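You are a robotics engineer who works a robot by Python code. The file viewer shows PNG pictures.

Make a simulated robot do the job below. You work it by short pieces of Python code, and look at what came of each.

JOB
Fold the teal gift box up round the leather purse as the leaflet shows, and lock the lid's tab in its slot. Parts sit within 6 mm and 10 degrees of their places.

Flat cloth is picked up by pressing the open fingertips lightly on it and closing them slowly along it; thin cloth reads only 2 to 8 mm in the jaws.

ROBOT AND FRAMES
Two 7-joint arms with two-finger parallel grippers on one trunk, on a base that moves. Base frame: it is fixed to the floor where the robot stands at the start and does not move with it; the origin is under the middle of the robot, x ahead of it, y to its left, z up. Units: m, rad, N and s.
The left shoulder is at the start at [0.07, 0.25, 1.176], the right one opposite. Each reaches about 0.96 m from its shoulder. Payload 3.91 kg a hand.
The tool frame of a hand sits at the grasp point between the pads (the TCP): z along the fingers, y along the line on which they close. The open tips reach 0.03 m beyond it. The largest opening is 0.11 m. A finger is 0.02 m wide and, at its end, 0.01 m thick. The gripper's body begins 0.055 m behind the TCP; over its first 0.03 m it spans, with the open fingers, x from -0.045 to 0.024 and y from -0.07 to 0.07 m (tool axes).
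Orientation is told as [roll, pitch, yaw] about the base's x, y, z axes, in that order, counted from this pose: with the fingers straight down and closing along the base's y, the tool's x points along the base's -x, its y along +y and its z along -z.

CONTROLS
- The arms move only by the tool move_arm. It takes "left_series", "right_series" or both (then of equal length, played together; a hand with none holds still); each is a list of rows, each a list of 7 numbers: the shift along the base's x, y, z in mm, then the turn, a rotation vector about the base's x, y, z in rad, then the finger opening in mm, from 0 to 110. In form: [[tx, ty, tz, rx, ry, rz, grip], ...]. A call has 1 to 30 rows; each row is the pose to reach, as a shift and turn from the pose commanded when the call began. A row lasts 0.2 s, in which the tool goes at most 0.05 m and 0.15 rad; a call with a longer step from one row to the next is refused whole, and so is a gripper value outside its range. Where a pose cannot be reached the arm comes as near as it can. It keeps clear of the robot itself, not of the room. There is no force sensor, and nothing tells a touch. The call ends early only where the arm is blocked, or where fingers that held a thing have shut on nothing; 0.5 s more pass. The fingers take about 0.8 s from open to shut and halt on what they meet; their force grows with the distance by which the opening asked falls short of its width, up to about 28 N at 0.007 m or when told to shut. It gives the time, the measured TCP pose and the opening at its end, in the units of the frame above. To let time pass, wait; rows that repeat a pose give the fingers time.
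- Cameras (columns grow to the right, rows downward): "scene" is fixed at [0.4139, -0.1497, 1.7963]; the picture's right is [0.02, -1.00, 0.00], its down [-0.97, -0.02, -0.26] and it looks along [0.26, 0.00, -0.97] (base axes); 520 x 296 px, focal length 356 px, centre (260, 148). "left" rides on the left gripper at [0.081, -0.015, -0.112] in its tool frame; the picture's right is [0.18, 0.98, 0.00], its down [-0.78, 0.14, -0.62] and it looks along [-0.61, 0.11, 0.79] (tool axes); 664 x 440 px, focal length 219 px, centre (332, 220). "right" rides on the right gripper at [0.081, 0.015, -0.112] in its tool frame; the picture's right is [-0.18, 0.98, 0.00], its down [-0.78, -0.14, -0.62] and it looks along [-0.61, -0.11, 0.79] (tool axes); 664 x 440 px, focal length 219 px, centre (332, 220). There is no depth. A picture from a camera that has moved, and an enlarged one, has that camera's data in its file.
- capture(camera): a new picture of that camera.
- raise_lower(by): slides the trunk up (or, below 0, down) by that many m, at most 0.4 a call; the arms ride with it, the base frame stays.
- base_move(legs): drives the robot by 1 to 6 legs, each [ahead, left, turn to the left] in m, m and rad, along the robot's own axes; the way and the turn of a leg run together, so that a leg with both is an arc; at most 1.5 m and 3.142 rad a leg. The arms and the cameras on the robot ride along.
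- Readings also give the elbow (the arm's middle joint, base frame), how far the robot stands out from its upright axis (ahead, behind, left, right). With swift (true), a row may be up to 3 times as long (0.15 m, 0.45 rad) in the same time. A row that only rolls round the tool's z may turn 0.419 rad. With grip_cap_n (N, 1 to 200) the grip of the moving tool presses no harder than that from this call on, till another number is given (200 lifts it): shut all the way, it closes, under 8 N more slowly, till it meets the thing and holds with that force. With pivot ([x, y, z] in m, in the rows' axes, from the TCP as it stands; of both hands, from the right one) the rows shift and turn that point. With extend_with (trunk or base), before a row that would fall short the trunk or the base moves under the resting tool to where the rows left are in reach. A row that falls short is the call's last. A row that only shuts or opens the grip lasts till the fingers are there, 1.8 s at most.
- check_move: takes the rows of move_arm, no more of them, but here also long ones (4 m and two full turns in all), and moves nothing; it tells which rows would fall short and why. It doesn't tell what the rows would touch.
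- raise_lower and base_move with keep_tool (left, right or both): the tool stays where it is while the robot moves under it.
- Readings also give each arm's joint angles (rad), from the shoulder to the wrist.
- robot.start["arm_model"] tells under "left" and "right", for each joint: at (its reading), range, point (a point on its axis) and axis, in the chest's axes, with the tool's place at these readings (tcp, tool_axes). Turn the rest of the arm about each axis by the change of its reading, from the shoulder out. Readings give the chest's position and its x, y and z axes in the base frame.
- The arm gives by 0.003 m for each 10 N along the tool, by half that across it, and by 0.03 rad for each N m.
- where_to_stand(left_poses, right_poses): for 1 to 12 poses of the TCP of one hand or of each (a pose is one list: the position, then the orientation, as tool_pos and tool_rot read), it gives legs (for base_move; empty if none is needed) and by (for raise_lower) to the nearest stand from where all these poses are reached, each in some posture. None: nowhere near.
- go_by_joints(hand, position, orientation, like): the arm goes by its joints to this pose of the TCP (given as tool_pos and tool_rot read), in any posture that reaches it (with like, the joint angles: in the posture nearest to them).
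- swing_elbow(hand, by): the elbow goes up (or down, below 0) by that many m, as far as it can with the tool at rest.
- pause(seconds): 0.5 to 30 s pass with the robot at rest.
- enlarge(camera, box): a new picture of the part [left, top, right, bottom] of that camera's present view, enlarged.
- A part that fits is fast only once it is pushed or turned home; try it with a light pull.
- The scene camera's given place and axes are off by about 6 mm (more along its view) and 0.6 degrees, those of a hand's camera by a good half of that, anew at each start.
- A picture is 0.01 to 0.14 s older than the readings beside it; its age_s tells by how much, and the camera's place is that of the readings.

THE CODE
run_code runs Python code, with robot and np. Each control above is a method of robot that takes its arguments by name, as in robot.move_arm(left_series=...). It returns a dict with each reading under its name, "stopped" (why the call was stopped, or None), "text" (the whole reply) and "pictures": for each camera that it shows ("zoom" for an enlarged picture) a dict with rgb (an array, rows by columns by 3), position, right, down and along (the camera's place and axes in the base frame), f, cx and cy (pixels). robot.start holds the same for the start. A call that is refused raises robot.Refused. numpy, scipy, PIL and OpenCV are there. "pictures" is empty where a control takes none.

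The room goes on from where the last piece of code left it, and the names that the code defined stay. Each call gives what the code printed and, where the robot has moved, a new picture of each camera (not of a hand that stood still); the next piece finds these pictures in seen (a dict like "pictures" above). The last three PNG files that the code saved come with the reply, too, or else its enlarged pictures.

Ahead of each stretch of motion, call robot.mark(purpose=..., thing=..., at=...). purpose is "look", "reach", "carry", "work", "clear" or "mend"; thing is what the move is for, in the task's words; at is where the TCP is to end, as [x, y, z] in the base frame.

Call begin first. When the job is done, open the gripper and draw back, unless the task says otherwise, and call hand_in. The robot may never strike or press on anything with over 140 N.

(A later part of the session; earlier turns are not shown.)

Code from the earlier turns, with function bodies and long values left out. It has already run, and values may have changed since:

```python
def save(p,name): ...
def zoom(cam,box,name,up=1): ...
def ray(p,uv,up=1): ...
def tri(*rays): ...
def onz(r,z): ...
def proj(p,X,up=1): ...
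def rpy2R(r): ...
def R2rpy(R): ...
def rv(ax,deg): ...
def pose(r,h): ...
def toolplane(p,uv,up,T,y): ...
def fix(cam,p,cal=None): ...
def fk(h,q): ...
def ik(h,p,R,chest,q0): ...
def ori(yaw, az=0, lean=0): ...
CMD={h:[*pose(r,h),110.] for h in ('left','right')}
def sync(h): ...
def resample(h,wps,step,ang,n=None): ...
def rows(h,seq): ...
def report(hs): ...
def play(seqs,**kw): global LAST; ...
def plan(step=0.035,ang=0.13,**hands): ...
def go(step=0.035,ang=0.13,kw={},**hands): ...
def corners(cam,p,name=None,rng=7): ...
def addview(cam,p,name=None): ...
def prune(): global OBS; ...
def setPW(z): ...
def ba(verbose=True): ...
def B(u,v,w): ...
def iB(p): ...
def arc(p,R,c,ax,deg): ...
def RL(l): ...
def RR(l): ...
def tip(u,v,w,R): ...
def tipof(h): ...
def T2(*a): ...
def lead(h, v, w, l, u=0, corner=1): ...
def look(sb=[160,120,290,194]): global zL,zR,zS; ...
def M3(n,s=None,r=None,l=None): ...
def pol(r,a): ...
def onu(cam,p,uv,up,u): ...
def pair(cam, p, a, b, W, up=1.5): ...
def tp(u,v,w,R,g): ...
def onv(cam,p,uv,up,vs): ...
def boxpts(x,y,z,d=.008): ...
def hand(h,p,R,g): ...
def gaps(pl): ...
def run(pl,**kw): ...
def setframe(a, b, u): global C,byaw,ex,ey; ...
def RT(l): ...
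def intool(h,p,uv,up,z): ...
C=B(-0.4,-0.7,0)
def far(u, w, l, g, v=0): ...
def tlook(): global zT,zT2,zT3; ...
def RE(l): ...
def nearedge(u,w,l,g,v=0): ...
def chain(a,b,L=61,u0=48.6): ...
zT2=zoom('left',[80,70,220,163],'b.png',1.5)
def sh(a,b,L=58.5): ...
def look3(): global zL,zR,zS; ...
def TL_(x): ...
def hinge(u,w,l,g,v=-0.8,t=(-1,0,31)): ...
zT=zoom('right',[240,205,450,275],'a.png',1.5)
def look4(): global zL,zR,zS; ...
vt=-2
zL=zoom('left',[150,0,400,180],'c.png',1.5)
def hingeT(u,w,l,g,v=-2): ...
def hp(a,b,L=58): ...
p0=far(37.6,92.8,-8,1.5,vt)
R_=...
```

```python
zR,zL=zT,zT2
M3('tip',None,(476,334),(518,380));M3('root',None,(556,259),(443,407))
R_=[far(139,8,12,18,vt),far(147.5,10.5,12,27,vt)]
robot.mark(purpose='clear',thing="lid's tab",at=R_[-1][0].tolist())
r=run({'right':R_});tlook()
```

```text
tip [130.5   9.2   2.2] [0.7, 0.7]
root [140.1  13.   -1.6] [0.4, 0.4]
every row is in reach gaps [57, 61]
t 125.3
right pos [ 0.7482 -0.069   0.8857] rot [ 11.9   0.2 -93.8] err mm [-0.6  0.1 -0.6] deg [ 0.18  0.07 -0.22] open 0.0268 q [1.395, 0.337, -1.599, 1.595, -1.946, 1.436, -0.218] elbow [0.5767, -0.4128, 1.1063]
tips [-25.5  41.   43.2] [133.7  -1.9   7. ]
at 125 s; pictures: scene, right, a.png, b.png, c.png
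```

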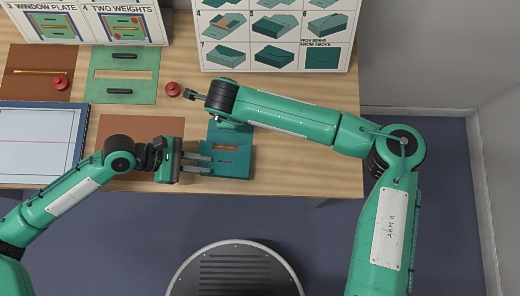

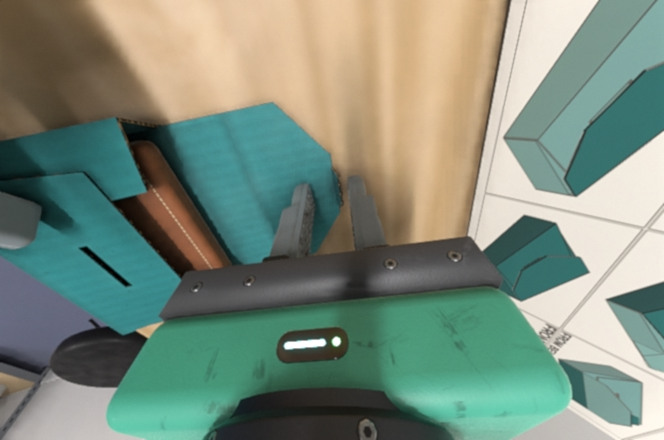

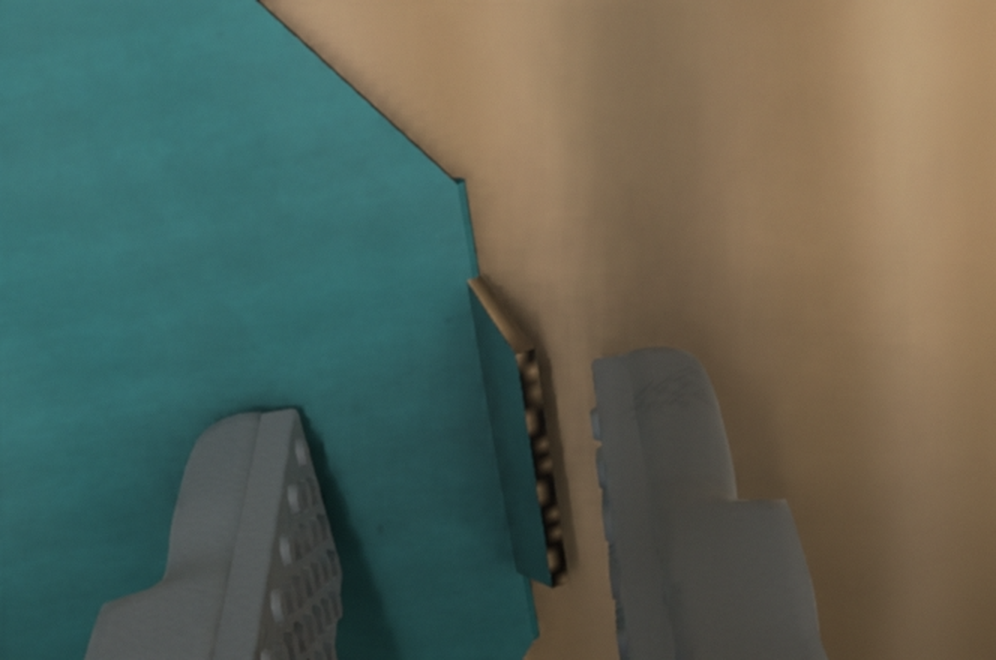

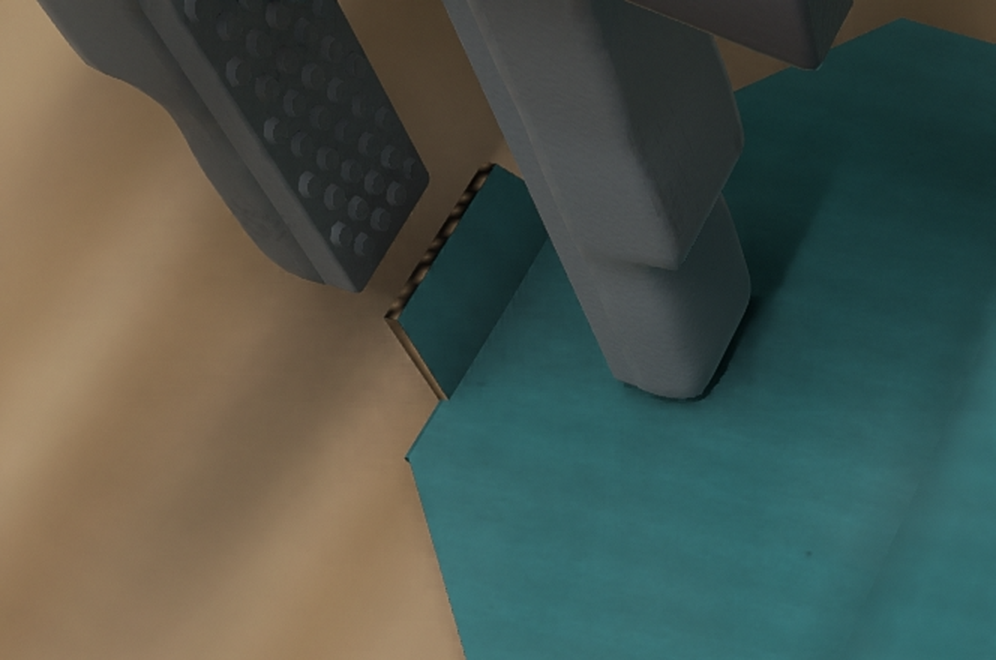

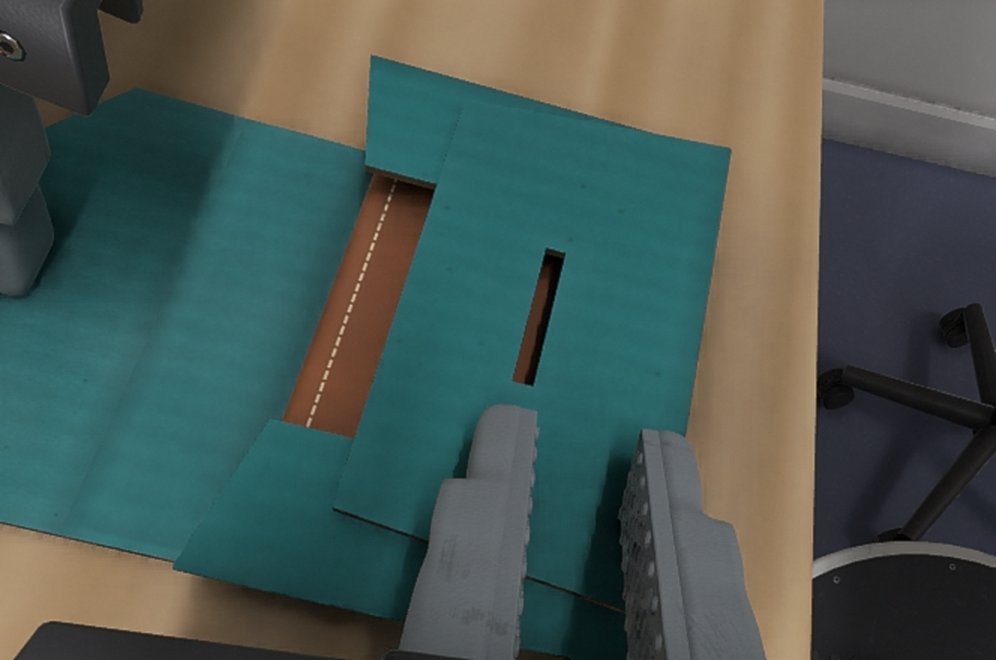

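```python
zR,zL=zT,zT2
a=M3('tip',None,(516,354),(397,321));b=M3('root',None,(469,282),(448,399));print(np.degrees(np.arctan2(a[2]-b[2],a[0]-b[0])))
zS=zoom('scene',[185,130,275,182],'b.png',2)
```

```text
tip [141.1   8.2   8.8] [0.3, 0.3]
root [139.3  11.7  -1.2] [0.5, 0.5]
79.79602627826841
at 125 s; pictures: b.png
```

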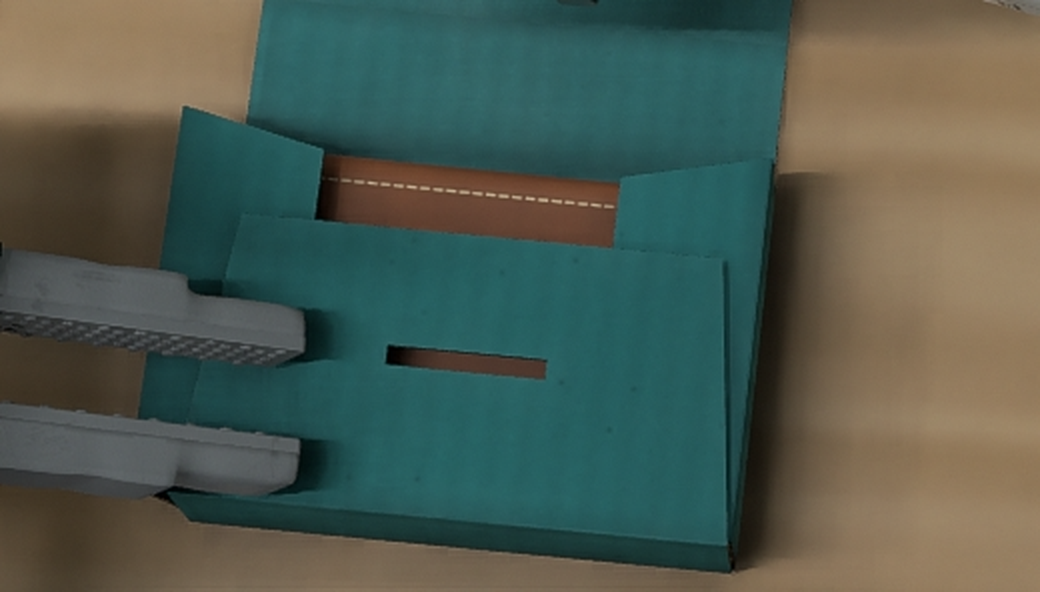

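```python
R_=[far(u,w,l,g,vt) for u,w,l,g in [(142,8.6,11.3,23),(137,7.5,12.5,17),(133,6,11,13),(131,4,6,12),(130.8,1.6,2,12),(130.8,1.3,2,12)]]
robot.mark(purpose='work',thing="lid's tab",at=R_[-1][0].tolist())
r=run({'right':R_});zP=zoom('left',[90,90,230,183],'c.png',1.5)
R_=[far(133,5,7,15,vt),far(141,9,11,23,vt),far(147,10.5,11.5,29,vt)]
robot.mark(purpose='clear',thing="lid's tab",at=R_[-1][0].tolist())
r=run({'right':R_});zR=zoom('right',[270,130,400,216],'a.png',1.5);zL=zoom('left',[90,90,230,183],'b.png',1.5)
```

```text
every row is in reach gaps [59, 55, 56, 61, 66, 66]
t 126.9
right pos [ 0.7448 -0.0696  0.8829] rot [  2.    0.2 -93.7] err mm [ 0.3 -0.8  2.5] deg [ 0.23 -0.02 -0.1 ] open 0.0132 q [1.377, 0.314, -1.562, 1.497, -1.785, 1.491, -0.314] elbow [0.578, -0.4076, 1.1017]
tips [-25.5  41.1  43.2] [125.2  -2.6   3.6]
every row is in reach gaps [60, 59, 61]
t 127.8
right pos [ 0.7466 -0.0699  0.8865] rot [ 11.3   0.3 -93.7] err mm [-0.9 -0.9  0.2] deg [ 0.3   0.14 -0.1 ] open 0.0291 q [1.393, 0.34, -1.599, 1.599, -1.937, 1.438, -0.216] elbow [0.575, -0.4157, 1.1094]
tips [-25.4  41.   43.2] [131.9  -2.8   7.8]
at 128 s; pictures: scene, c.png, a.png, b.png
```

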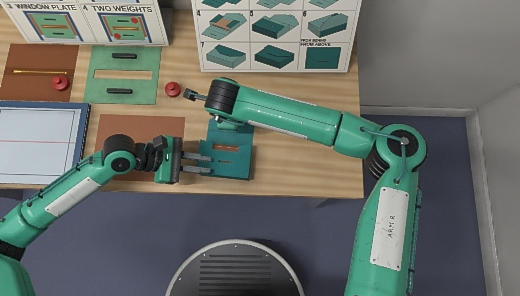

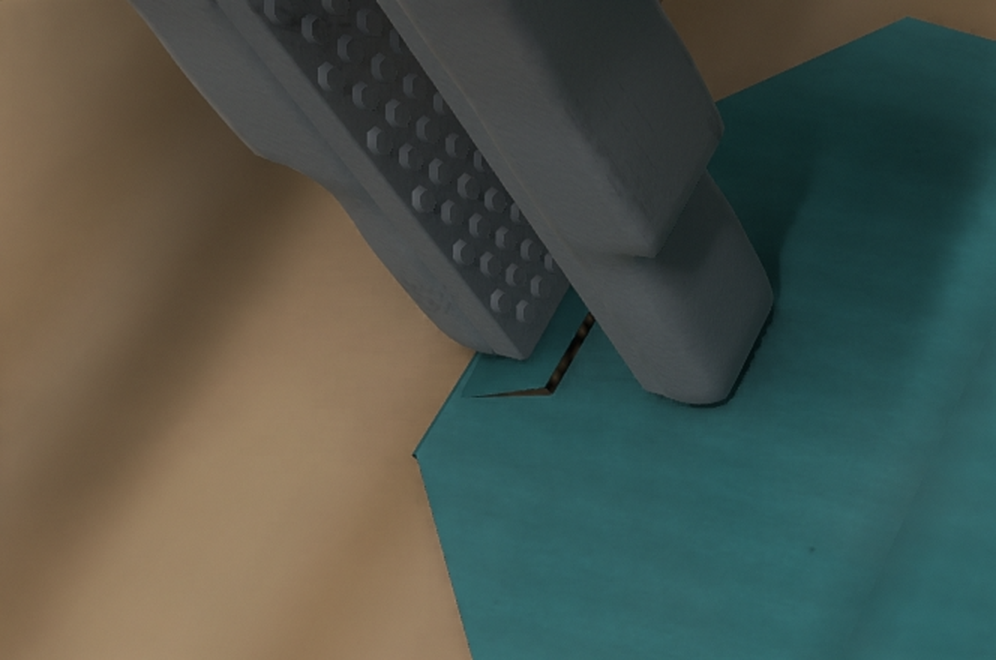

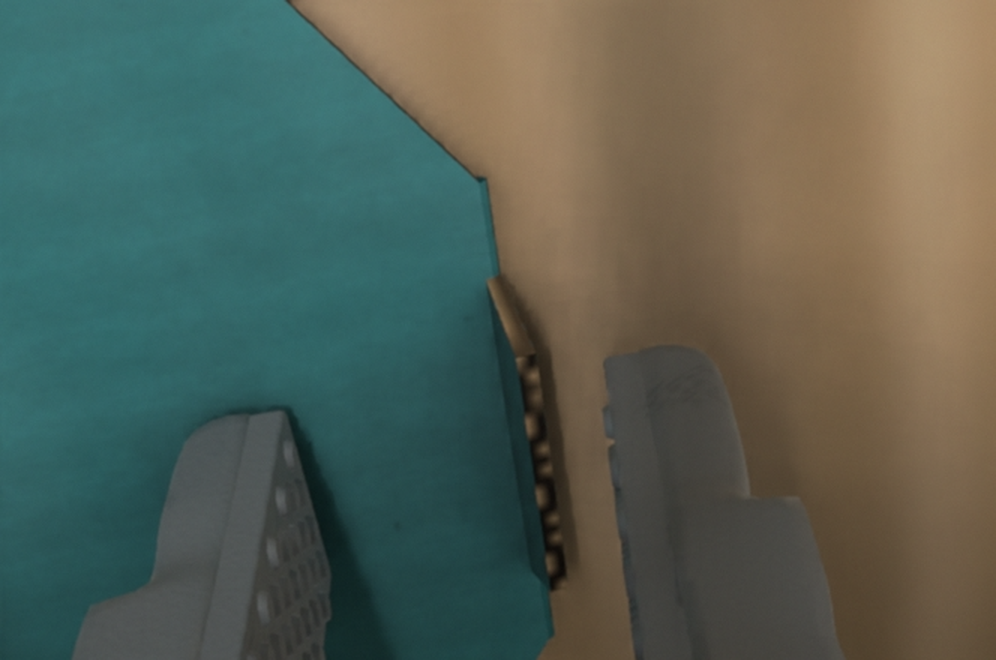

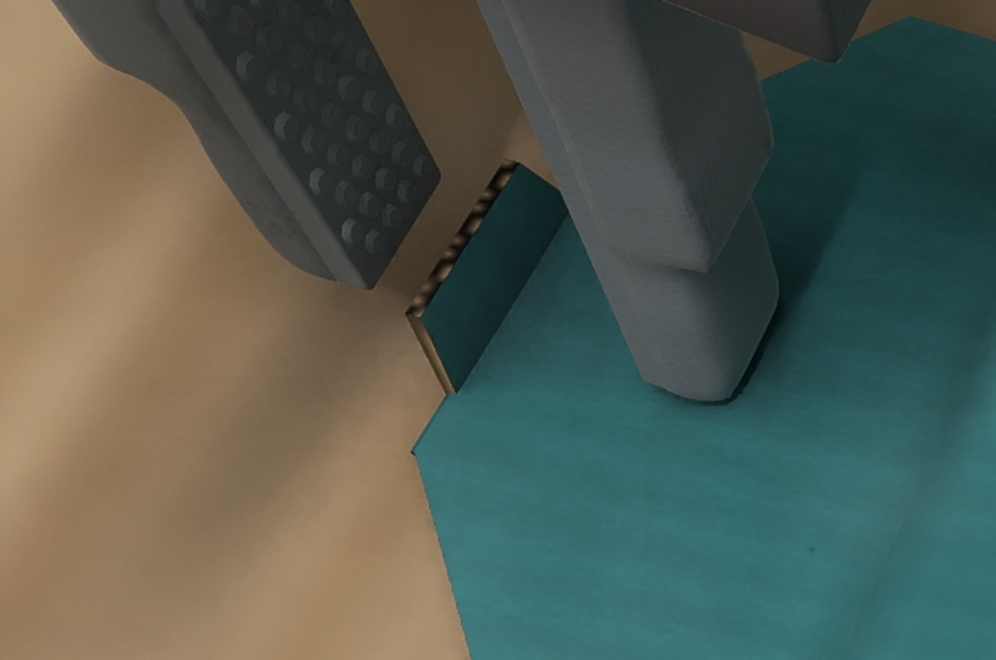

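```python
a=M3('tip',None,(516,359),(419,318));b=M3('root',None,(487,282),(456,393));print(np.degrees(np.arctan2(a[2]-b[2],a[0]-b[0])))
R_=[tp(u,-3,w,RT(l),g) for u,w,l,g in [(131,14,11,31),(126,32,10,36),(114,56,8,38),(104,80,5,38),(104,100,2,30)]]+[tp(118,-3,104,RR(5),8),tp(134,-3,98,RR(12),0)]
robot.mark(purpose='reach',thing='gift box lid',at=R_[-1][0].tolist())
r=run({'right':R_});look4()
```

```text
tip [140.5   6.3   7. ] [0.7, 0.7]
root [140.5   9.8  -3.3] [0.8, 0.8]
90.0
every row is in reach gaps [62, 70, 75, 78, 81, 96, 113]
t 129.8
right pos [ 0.7529 -0.0747  0.9773] rot [ -0.1  12.  -93.9] err mm [-1.3  2.   0.7] deg [-0.02  0.11 -0.31] open 0.0 q [1.429, 0.405, -1.4, 1.55, -1.63, 1.485, -0.377] elbow [0.5694, -0.4412, 1.1273]
tips [-25.2  40.6  43.2] [132.5  -1.1  98.7]
at 130 s; pictures: scene, right, a.png, c.png, b.png
```

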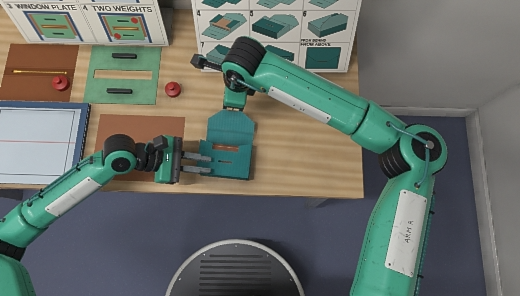

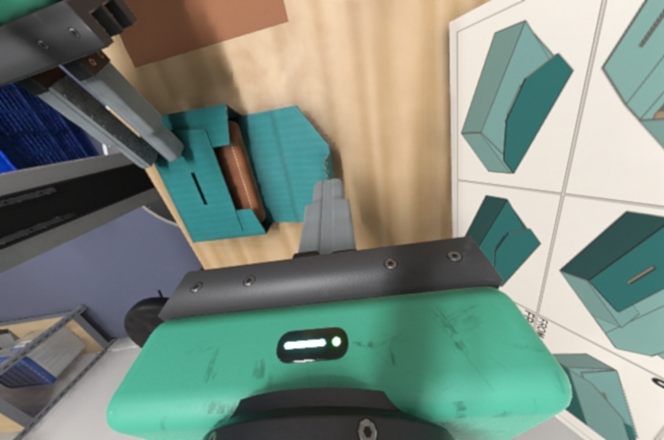

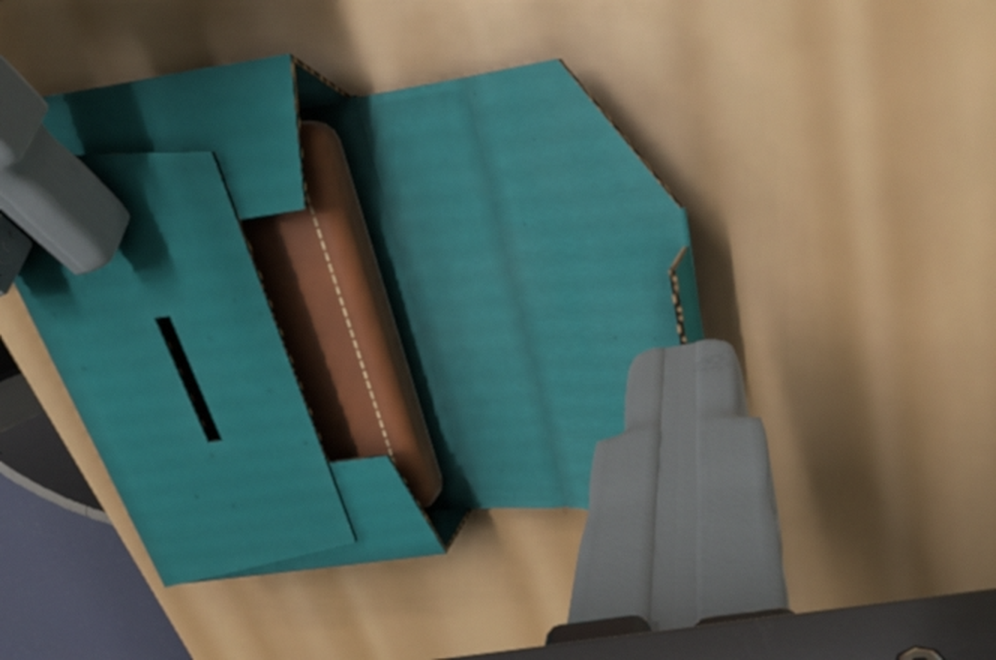

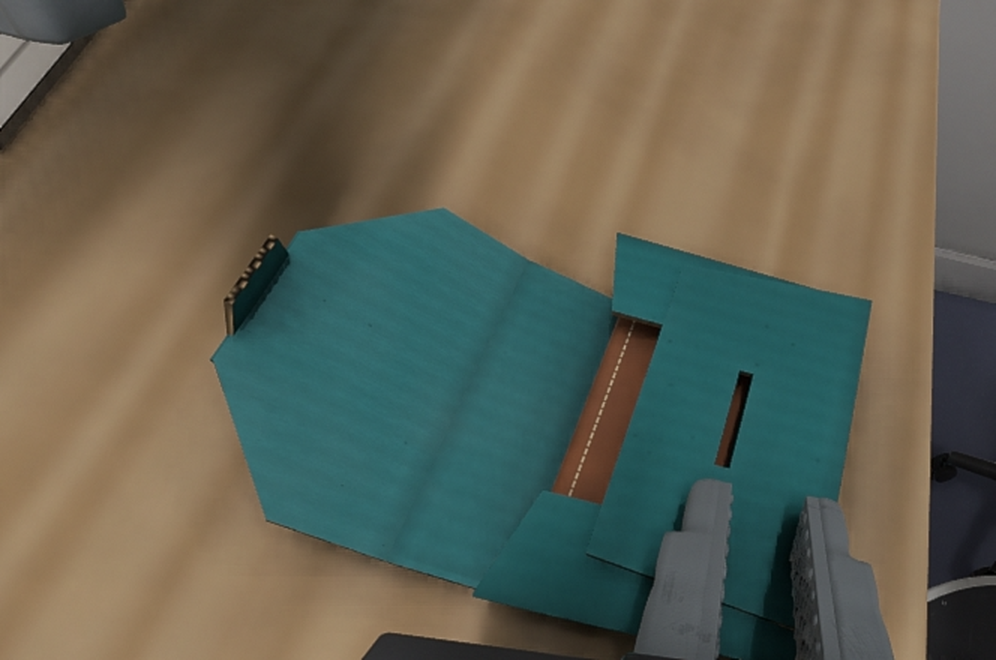

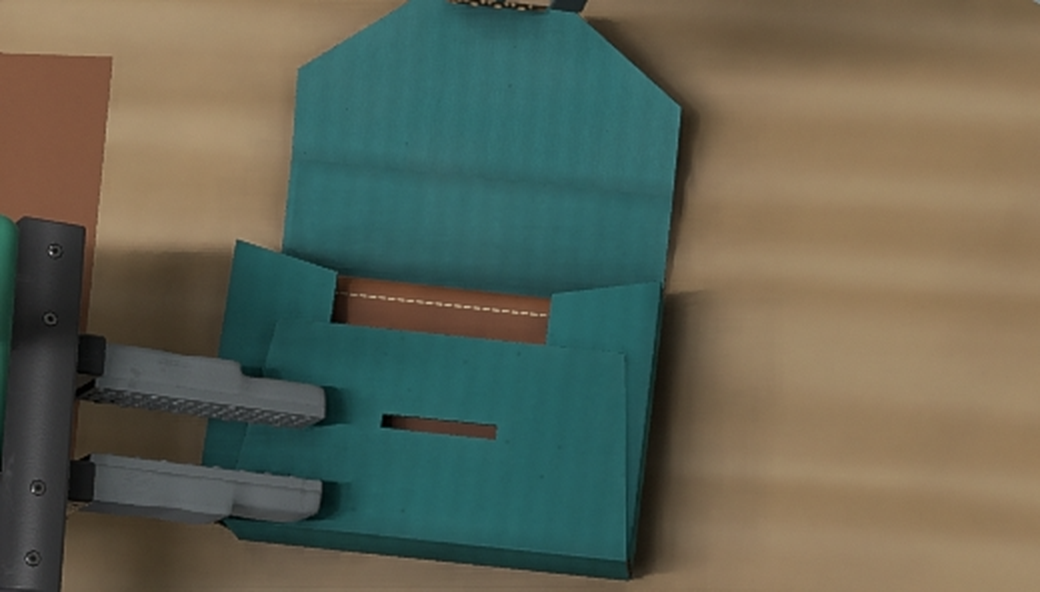

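```python
a=onz(ray(fix('scene',zS),(238,539),2),C[2]+.0015);b=onz(ray(fix('scene',zS),(628,579),2),C[2]+.0015)
setframe(a,b,-47.3)
M3('lidTL',None,(684,208),(211,359));M3('lidSL',(299,70),(561,60),(267,519));M3('lidSR',(681,106),None,(442,208));M3('lidTR',(578,11),None,(297,232))
M3('wLF',(237,240),(291,55),(472,595));M3('wRF',(660,282),(443,553),(617,233));M3('crR',(626,560),(166,585),(872,300));M3('slotNL',(380,426),(155,318),(730,468));M3('slotFR',(497,426),(221,439),(739,372));print(tipof('left'),tipof('right'))
```

```text
frame [ 0.6196 -0.0568  0.8493] -5.06100801357581 0.12722540491340842
lidTL [135.2  22.8  30.8] [1.3, 1.3]
lidSL [108.9  61.6  19.1] [1.7, 1.4, 1.7]
lidSR [106.6 -64.8  22.7] [0.6, 0.6]
lidTR [132.8 -28.   33.1] [0.2, 0.2]
wLF [46.1 72.1 27.7] [1.3, 1.0, 1.5]
wRF [ 44.9 -65.3  30.9] [0.8, 1.1, 1.1]
crR [-46.2 -64.5  32.9] [0.6, 1.5, 1.5]
slotNL [-11.8  17.2  33.2] [1.0, 1.3, 1.6]
slotFR [ -7.8 -19.1  32.9] [0.6, 1.0, 1.0]
[-24.6  37.7  43.2] [134.1   0.2  98.7]
at 130 s; pictures: none, as the robot has not moved
```

```python
pl=plan(step=.035,ang=.145,right=[tp(142,-45,55,RR(35),0),tp(137,-58,20,RR(50),0),tp(135,-48,10.3,RR(50),0),tp(134,-36,10,RR(50),0)])
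robot.mark(purpose='reach',thing='gift box lid',at=pl['right'][-1][0].tolist())
r=run(pl)
R_=[tp(u,v,w,RR(50),0) for u,v,w in [(132,-34,13),(127,-31,20),(117,-27,32),(104,-23,50),(87,-18,70),(72,-14,83),(58,-10,90),(45,-6,90),(34,-3,87),(21,0,77.5),(13,2,66),(10.5,3,59.5)]]
robot.mark(purpose='work',thing='gift box lid',at=R_[-1][0].tolist())
r=run({'right':R_})
def look5():
    global zR,zL,zS
    zR=zoom('right',[220,90,420,222],'a.png',1.5);zL=zoom('left',[200,70,400,230],'c.png',1.5);zS=zoom('scene',[185,130,275,182],'b.png',2)
look5()
```

```text
every row is in reach gaps [125, 145, 150, 154, 156, 154, 142]
t 131.5
right pos [ 0.7478 -0.1296  0.8769] rot [ -0.2  50.2 -95.3] err mm [-0.1 -2.2 -1.7] deg [ 0.26  0.12 -0.05] open 0.0 q [0.983, 0.682, -1.178, 1.616, -1.396, 0.918, -0.853] elbow [0.4712, -0.5389, 0.9999]
tips [-24.5  37.8  43.2] [134.1 -38.1   8.4]
every row is in reach gaps [140, 137, 125, 111, 98, 89, 80, 69, 60, 47, 36, 31]
t 134.2
right pos [ 0.6267 -0.0803  0.9267] rot [ -0.1  50.2 -95.3] err mm [-1.6 -2.6 -1.4] deg [ 0.25  0.05 -0.13] open 0.0 q [1.016, 0.759, -1.258, 2.039, -1.665, 0.833, -0.387] elbow [0.4631, -0.5614, 1.0191]
tips [-24.2  36.2  43. ] [ 9.1  0.3 58.2]
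at 134 s; pictures: scene, right, a.png, c.png, b.png
```

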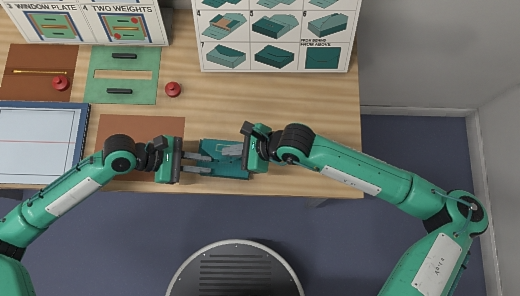

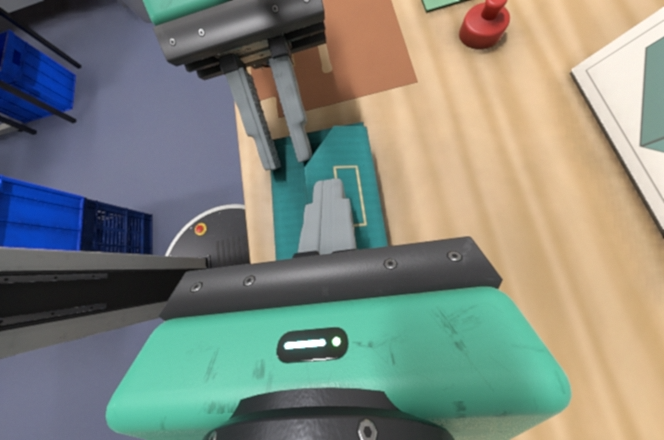

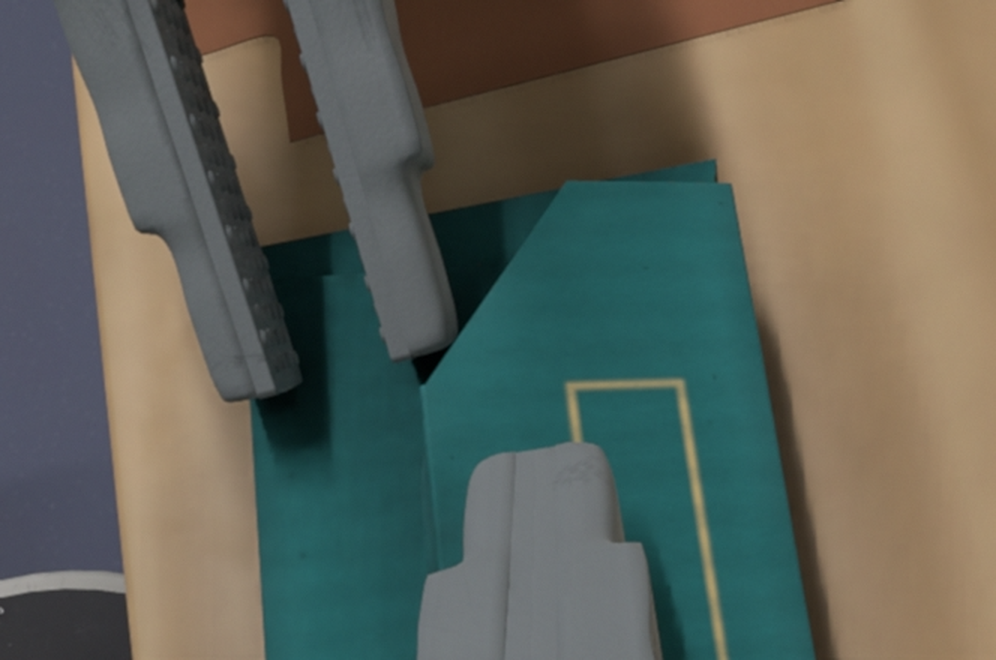

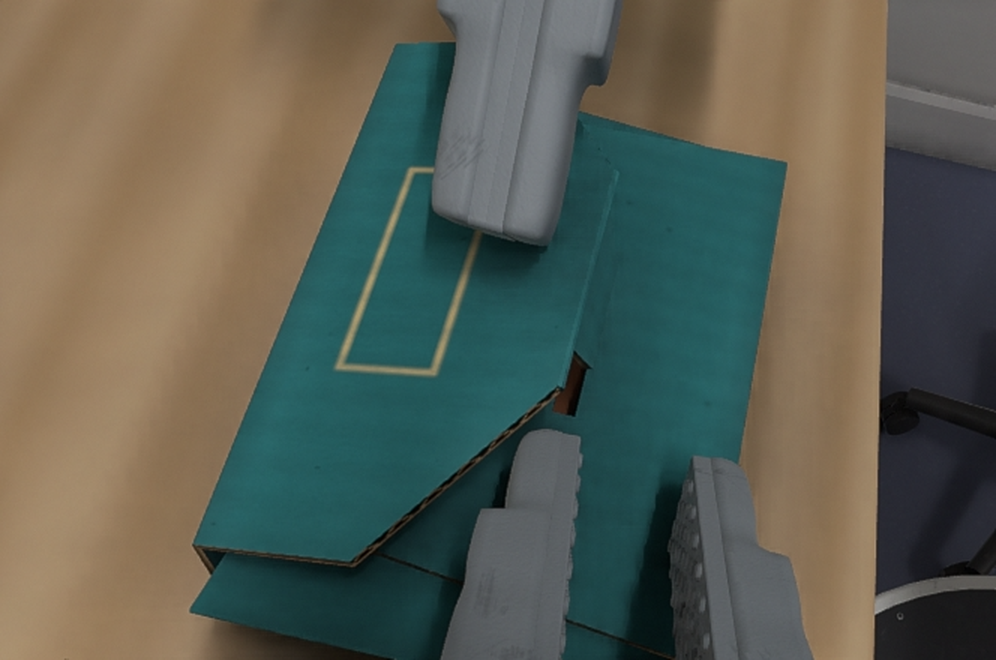

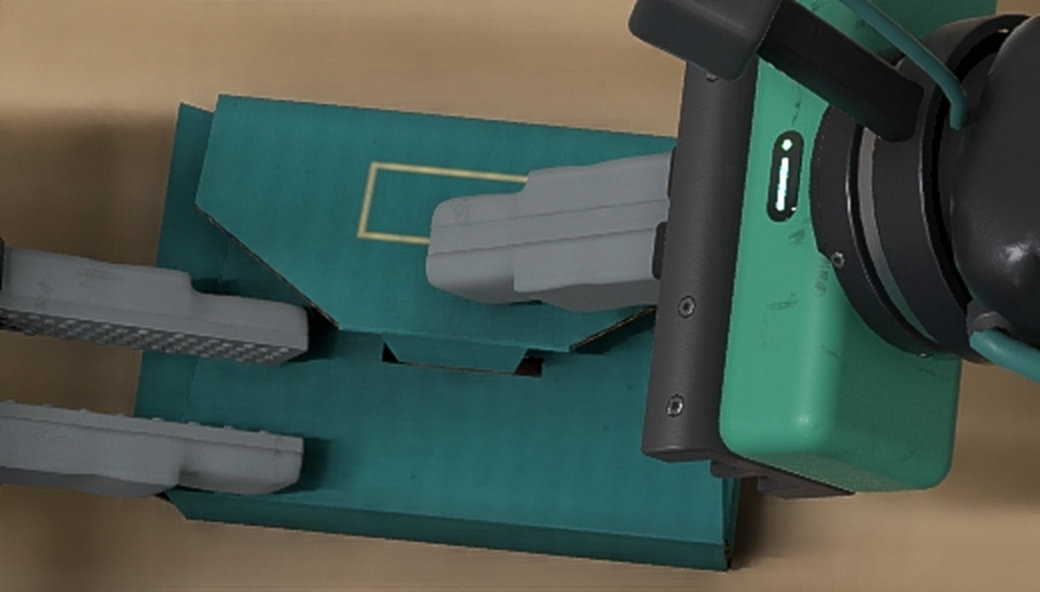

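```python
look5()
```

```text
at 134 s; pictures: a.png, c.png, b.png
```

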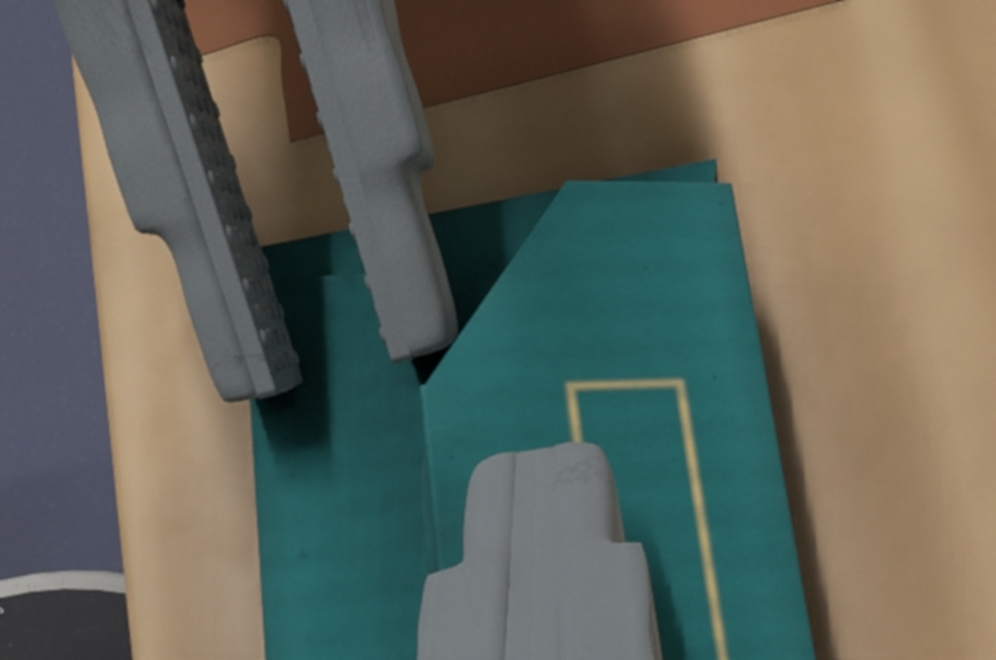

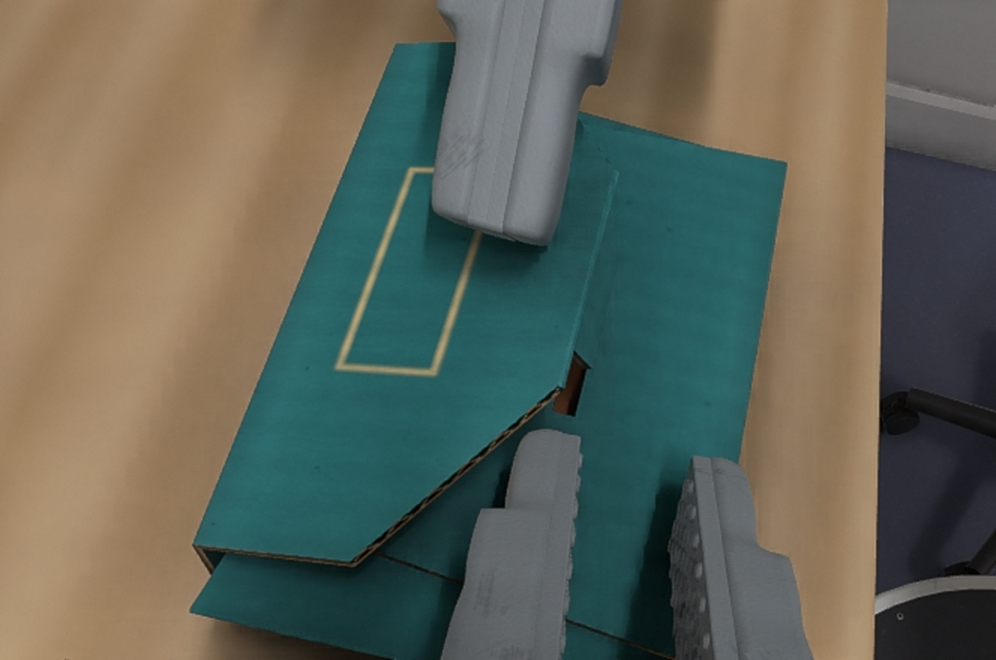

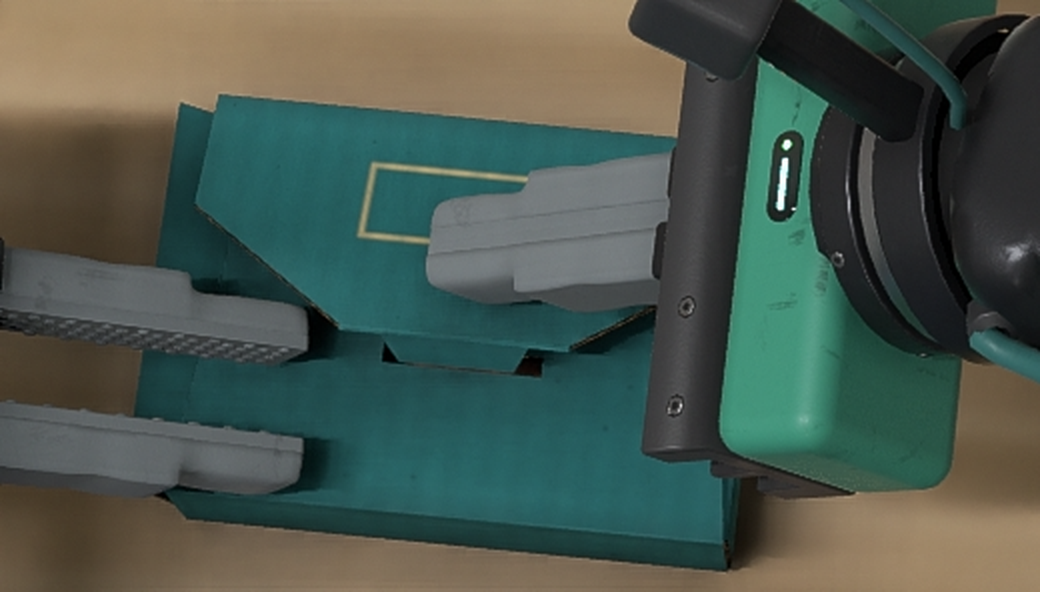

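```python
zS2=zoom('scene',[212,152,240,168],'b.png',2)
zL2=zoom('left',[296,130,336,180],'c.png',1.5)
print(zS2['rgb'].shape,zL2['rgb'].shape)
M3('tab tip L',(398,361),None,(590,369));M3('slot NL',(381,361),None,(574,416));M3('lid crease L',(219,95),(733,184),(193,545))
```

```text
(296, 520, 3) (440, 664, 3)
tab tip L [-14.3  13.2  46.2] [0.3, 0.3]
slot NL [-13.   18.3  37.5] [0.5, 0.5]
lid crease L [45.7 63.1 38.3] [0.5, 2.1, 2.3]
at 134 s; pictures: b.png, c.png
```

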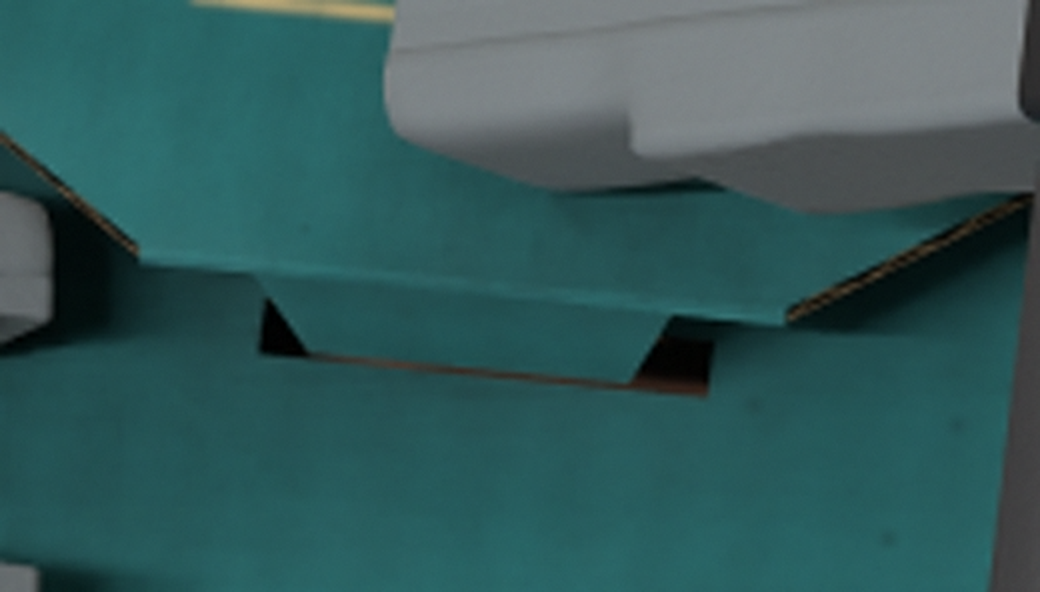

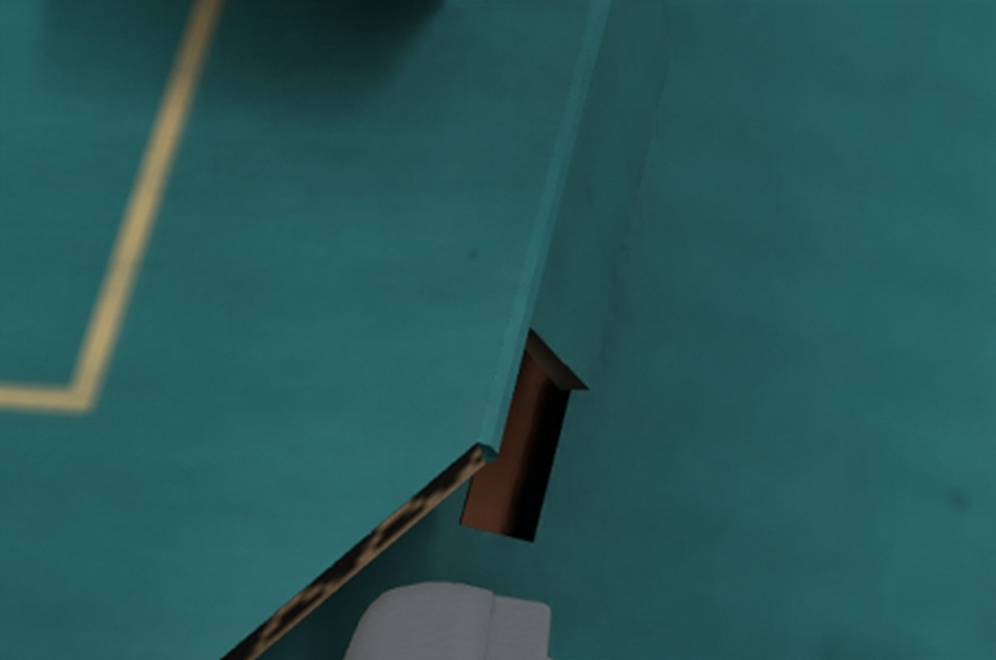

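```python
def M2(n,s,l):
    x=T2(('scene',zS2,s,2),('left',zL2,l,1.5));print(n,*x);return x[0]
a=M2('tab tip outer L',(309,355),(589,389))
b=M2('slot NL',(259,353),(533,543))
c=M2('lid corner L',(137,246),(477,443))
print('slot far L', [iB(o+d*((C[2]+b[2]/1000-o[2])/d[2])) for o,d in [ray(fix('left',zL2),(459,523),1.5)]])
print('tab inner tip', onv('left',zL2,(570,389),1.5,[a[1]]))
print('cam',iB(np.array(fix('left',zL2)['position'])),iB(np.array(fix('scene',zS2)['position'])),iB(np.array(fix('right',zR)['position'])))
M3('lid corner',(339,328),(424,385),(558,388))
M3('lid shoulder',(195,205),(566,181),(351,562))
M3('panel front R',(725,540),None,(787,162))
print(tipof('left'),tipof('right'))
for h in CMD: print(h,iB(CMD[h][0]+0.03*CMD[h][1][:,2]),CMD[h][2])
```

```text
tab tip outer L [-14.6  12.8  46. ] [0.4, 0.4]
slot NL [-13.2  18.2  37.1] [0.6, 0.6]
lid corner L [-9.7 26.  57.1] [0.6, 0.6]
slot far L [array([-9.2, 18.3, 37.1])]
tab inner tip [array([-13.9,  12.8,  45.3])]
cam [-18.3 116.3 188.2] [-197.  -110.8  938.8] [ 26.2 -54.1 211.5]
lid corner [-9.  26.1 55.5] [0.7, 2.1, 1.5]
lid shoulder [17.2 63.1 47.8] [0.4, 2.1, 2.0]
panel front R [-46.  -63.9  35.9] [0.9, 0.9]
[-24.2  36.2  43. ] [ 9.1  0.3 58.2]
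left [-25.   37.7  40.5] 19
right [10.5  3.  59.5] 0
at 134 s; pictures: none, as the robot has not moved
```

```python
robot.mark(purpose='work',thing="lid's tab",at=list(tp(12.5,3,55.5,RR(50),0)[0]))
L0=(CMD['left'][0].copy(),CMD['left'][1].copy(),12.5)
r=run({'left':[L0,L0,L0,L0,L0],'right':[tp(10.5,3,59.5,RR(50),0),tp(11,3,59.3,RR(50),0),tp(11.5,3,58.5,RR(50),0),tp(12,3,57,RR(50),0),tp(12.5,3,55.5,RR(50),0)]})
def look6():
    global zS2,zL2,zR,zL,zS
    zL=zoom('left',[200,70,400,230],'d.png',1.5);zS=zoom('scene',[185,130,275,182],'e.png',2)
    zR=zoom('right',[220,90,420,222],'a.png',1.5)
    zS2=zoom('scene',[212,152,240,168],'b.png',2)
    zL2=zoom('left',[296,130,336,180],'c.png',1.5)
look6()
```

```text
every row is in reach gaps [31, 31, 31, 30, 30]
t 135.8
left pos [0.5989 0.0072 0.908 ] rot [ 0.6 58.4 90.6] err mm [ 0.9 -1.2  2.3] deg [-0.44  0.33 -0.03] open 0.0126 q [0.611, 0.756, -0.869, 2.058, 1.576, -0.96, 2.429] elbow [0.3829, 0.4629, 0.9358]
right pos [ 0.6293 -0.078   0.9237] rot [ -0.5  50.4 -95.5] err mm [-1.  -0.2 -0.4] deg [ 0.39  0.26 -0.04] open 0.0 q [1.011, 0.756, -1.258, 2.028, -1.66, 0.831, -0.4] elbow [0.4599, -0.5619, 1.0191]
tips [-24.1  36.5  43. ] [11.4  2.9 55.3]
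at 136 s; pictures: scene, right, left, a.png, b.png, c.png
```

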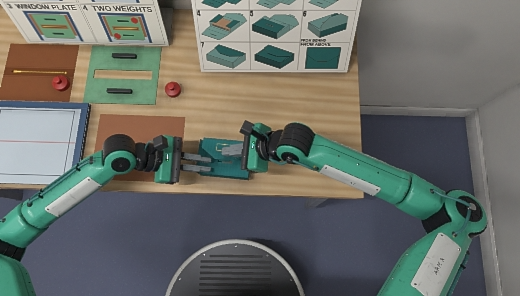

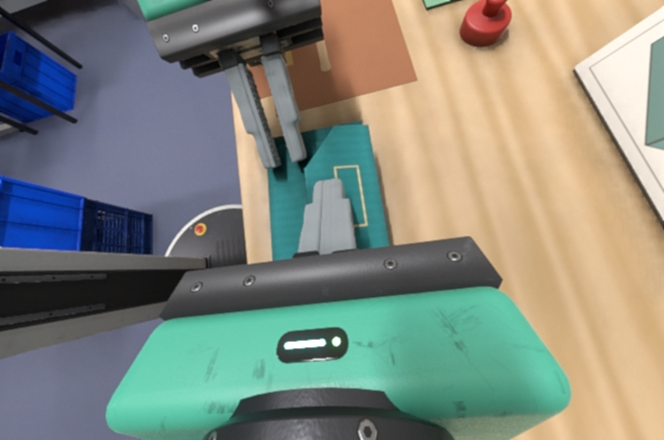

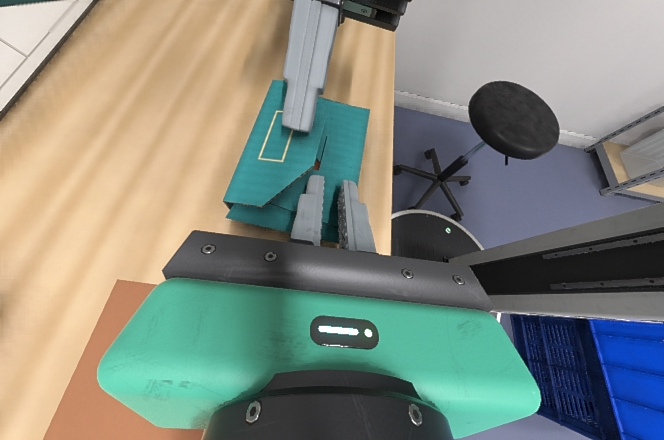

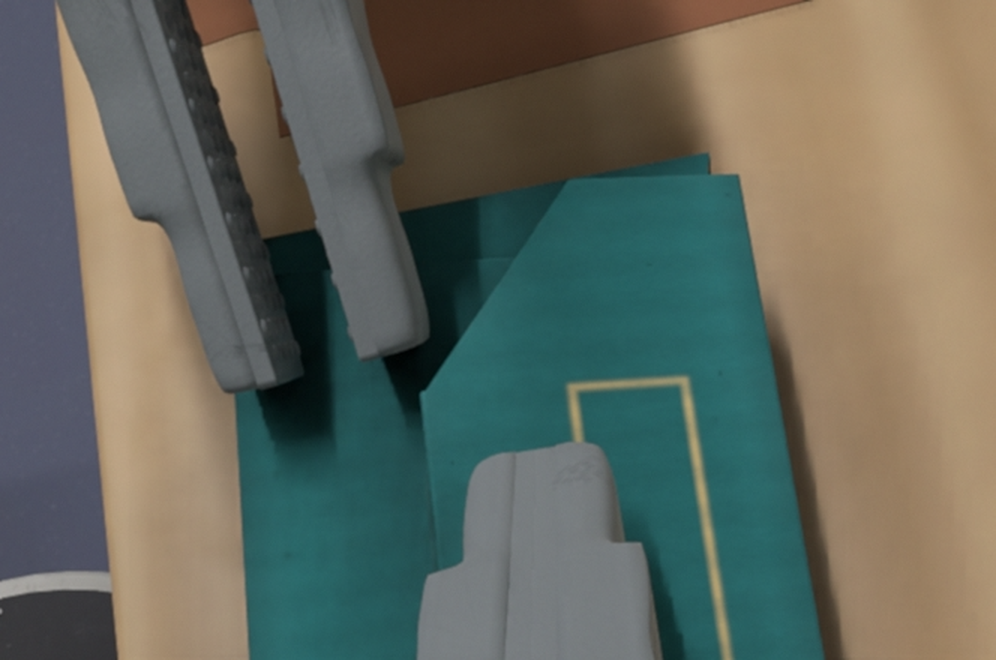

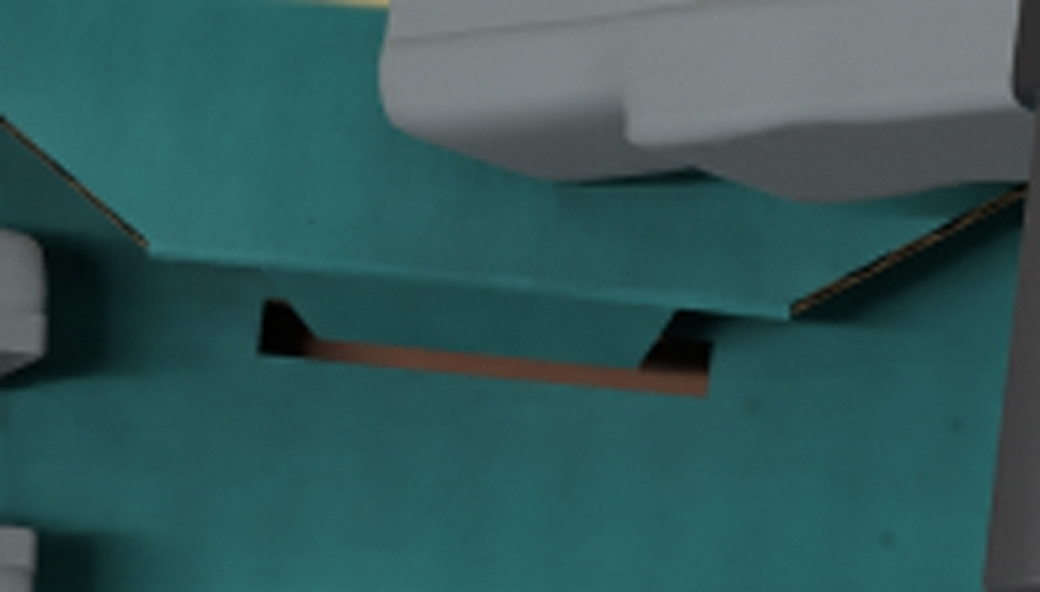

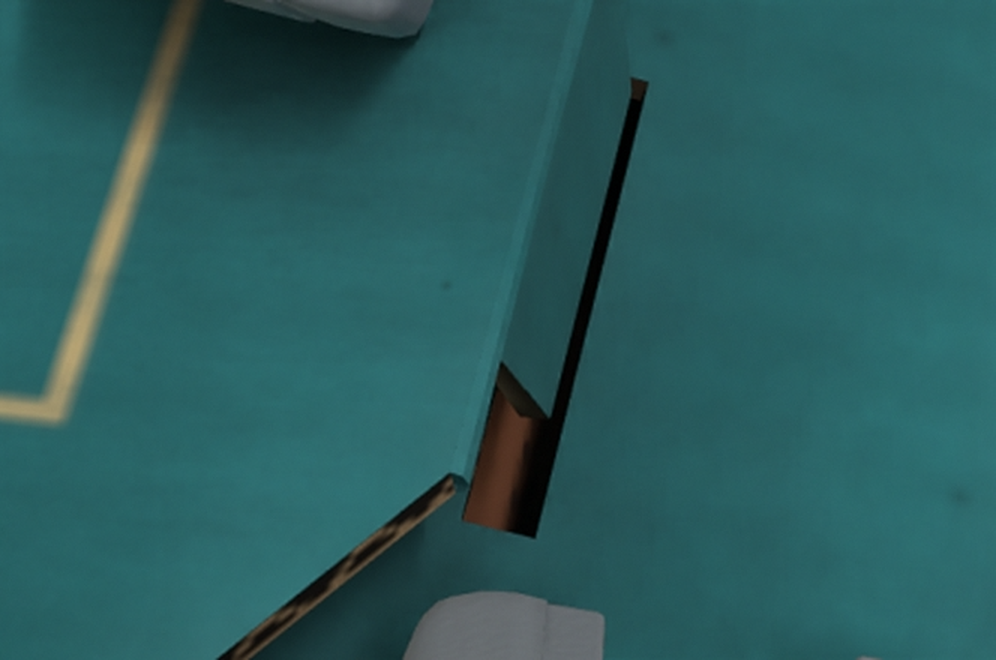

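```python
a=M2('tab tip outer L',(315,339),(550,418))
b=M2('slot NL',(259,353),(535,539))
c=M2('lid corner L',(146,243),(450,473))
M2('slot NR',(708,397),(648,81))
M2('tab tip R',(640,367),(632,75))
```

```text
tab tip outer L [-12.5  13.1  42.1] [0.5, 0.5]
slot NL [-13.2  18.2  37. ] [0.6, 0.6]
lid corner L [-8.4 26.  53.1] [0.5, 0.5]
slot NR [-13.  -18.4  36.4] [0.6, 0.6]
tab tip R [-12.2 -13.3  42.3] [0.5, 0.5]
at 136 s; pictures: none, as the robot has not moved
```

```python
robot.mark(purpose='work',thing="lid's tab",at=list(tp(12.3,3,48.5,RR(50),0)[0]))
r=run({'left':[L0]*3,'right':[tp(12.5,3,53.5,RR(50),0),tp(12.5,3,51,RR(50),0),tp(12.3,3,48.5,RR(50),0)]})
look6()
```

```text
every row is in reach gaps [29, 28, 27]
t 136.7
left pos [0.599  0.0072 0.908 ] rot [ 0.6 58.4 90.6] err mm [ 1.  -1.2  2.3] deg [-0.44  0.33 -0.03] open 0.0126 q [0.611, 0.757, -0.869, 2.058, 1.576, -0.96, 2.429] elbow [0.3829, 0.4629, 0.9358]
right pos [ 0.6301 -0.0782  0.9165] rot [ -0.5  50.4 -95.5] err mm [-0.  -0.4 -0.6] deg [ 0.39  0.26 -0.04] open 0.0 q [1.0, 0.754, -1.264, 2.021, -1.667, 0.822, -0.41] elbow [0.4596, -0.5569, 1.0203]
tips [-24.   36.5  43. ] [12.2  2.7 48.1]
at 137 s; pictures: scene, right, a.png, b.png, c.png
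```

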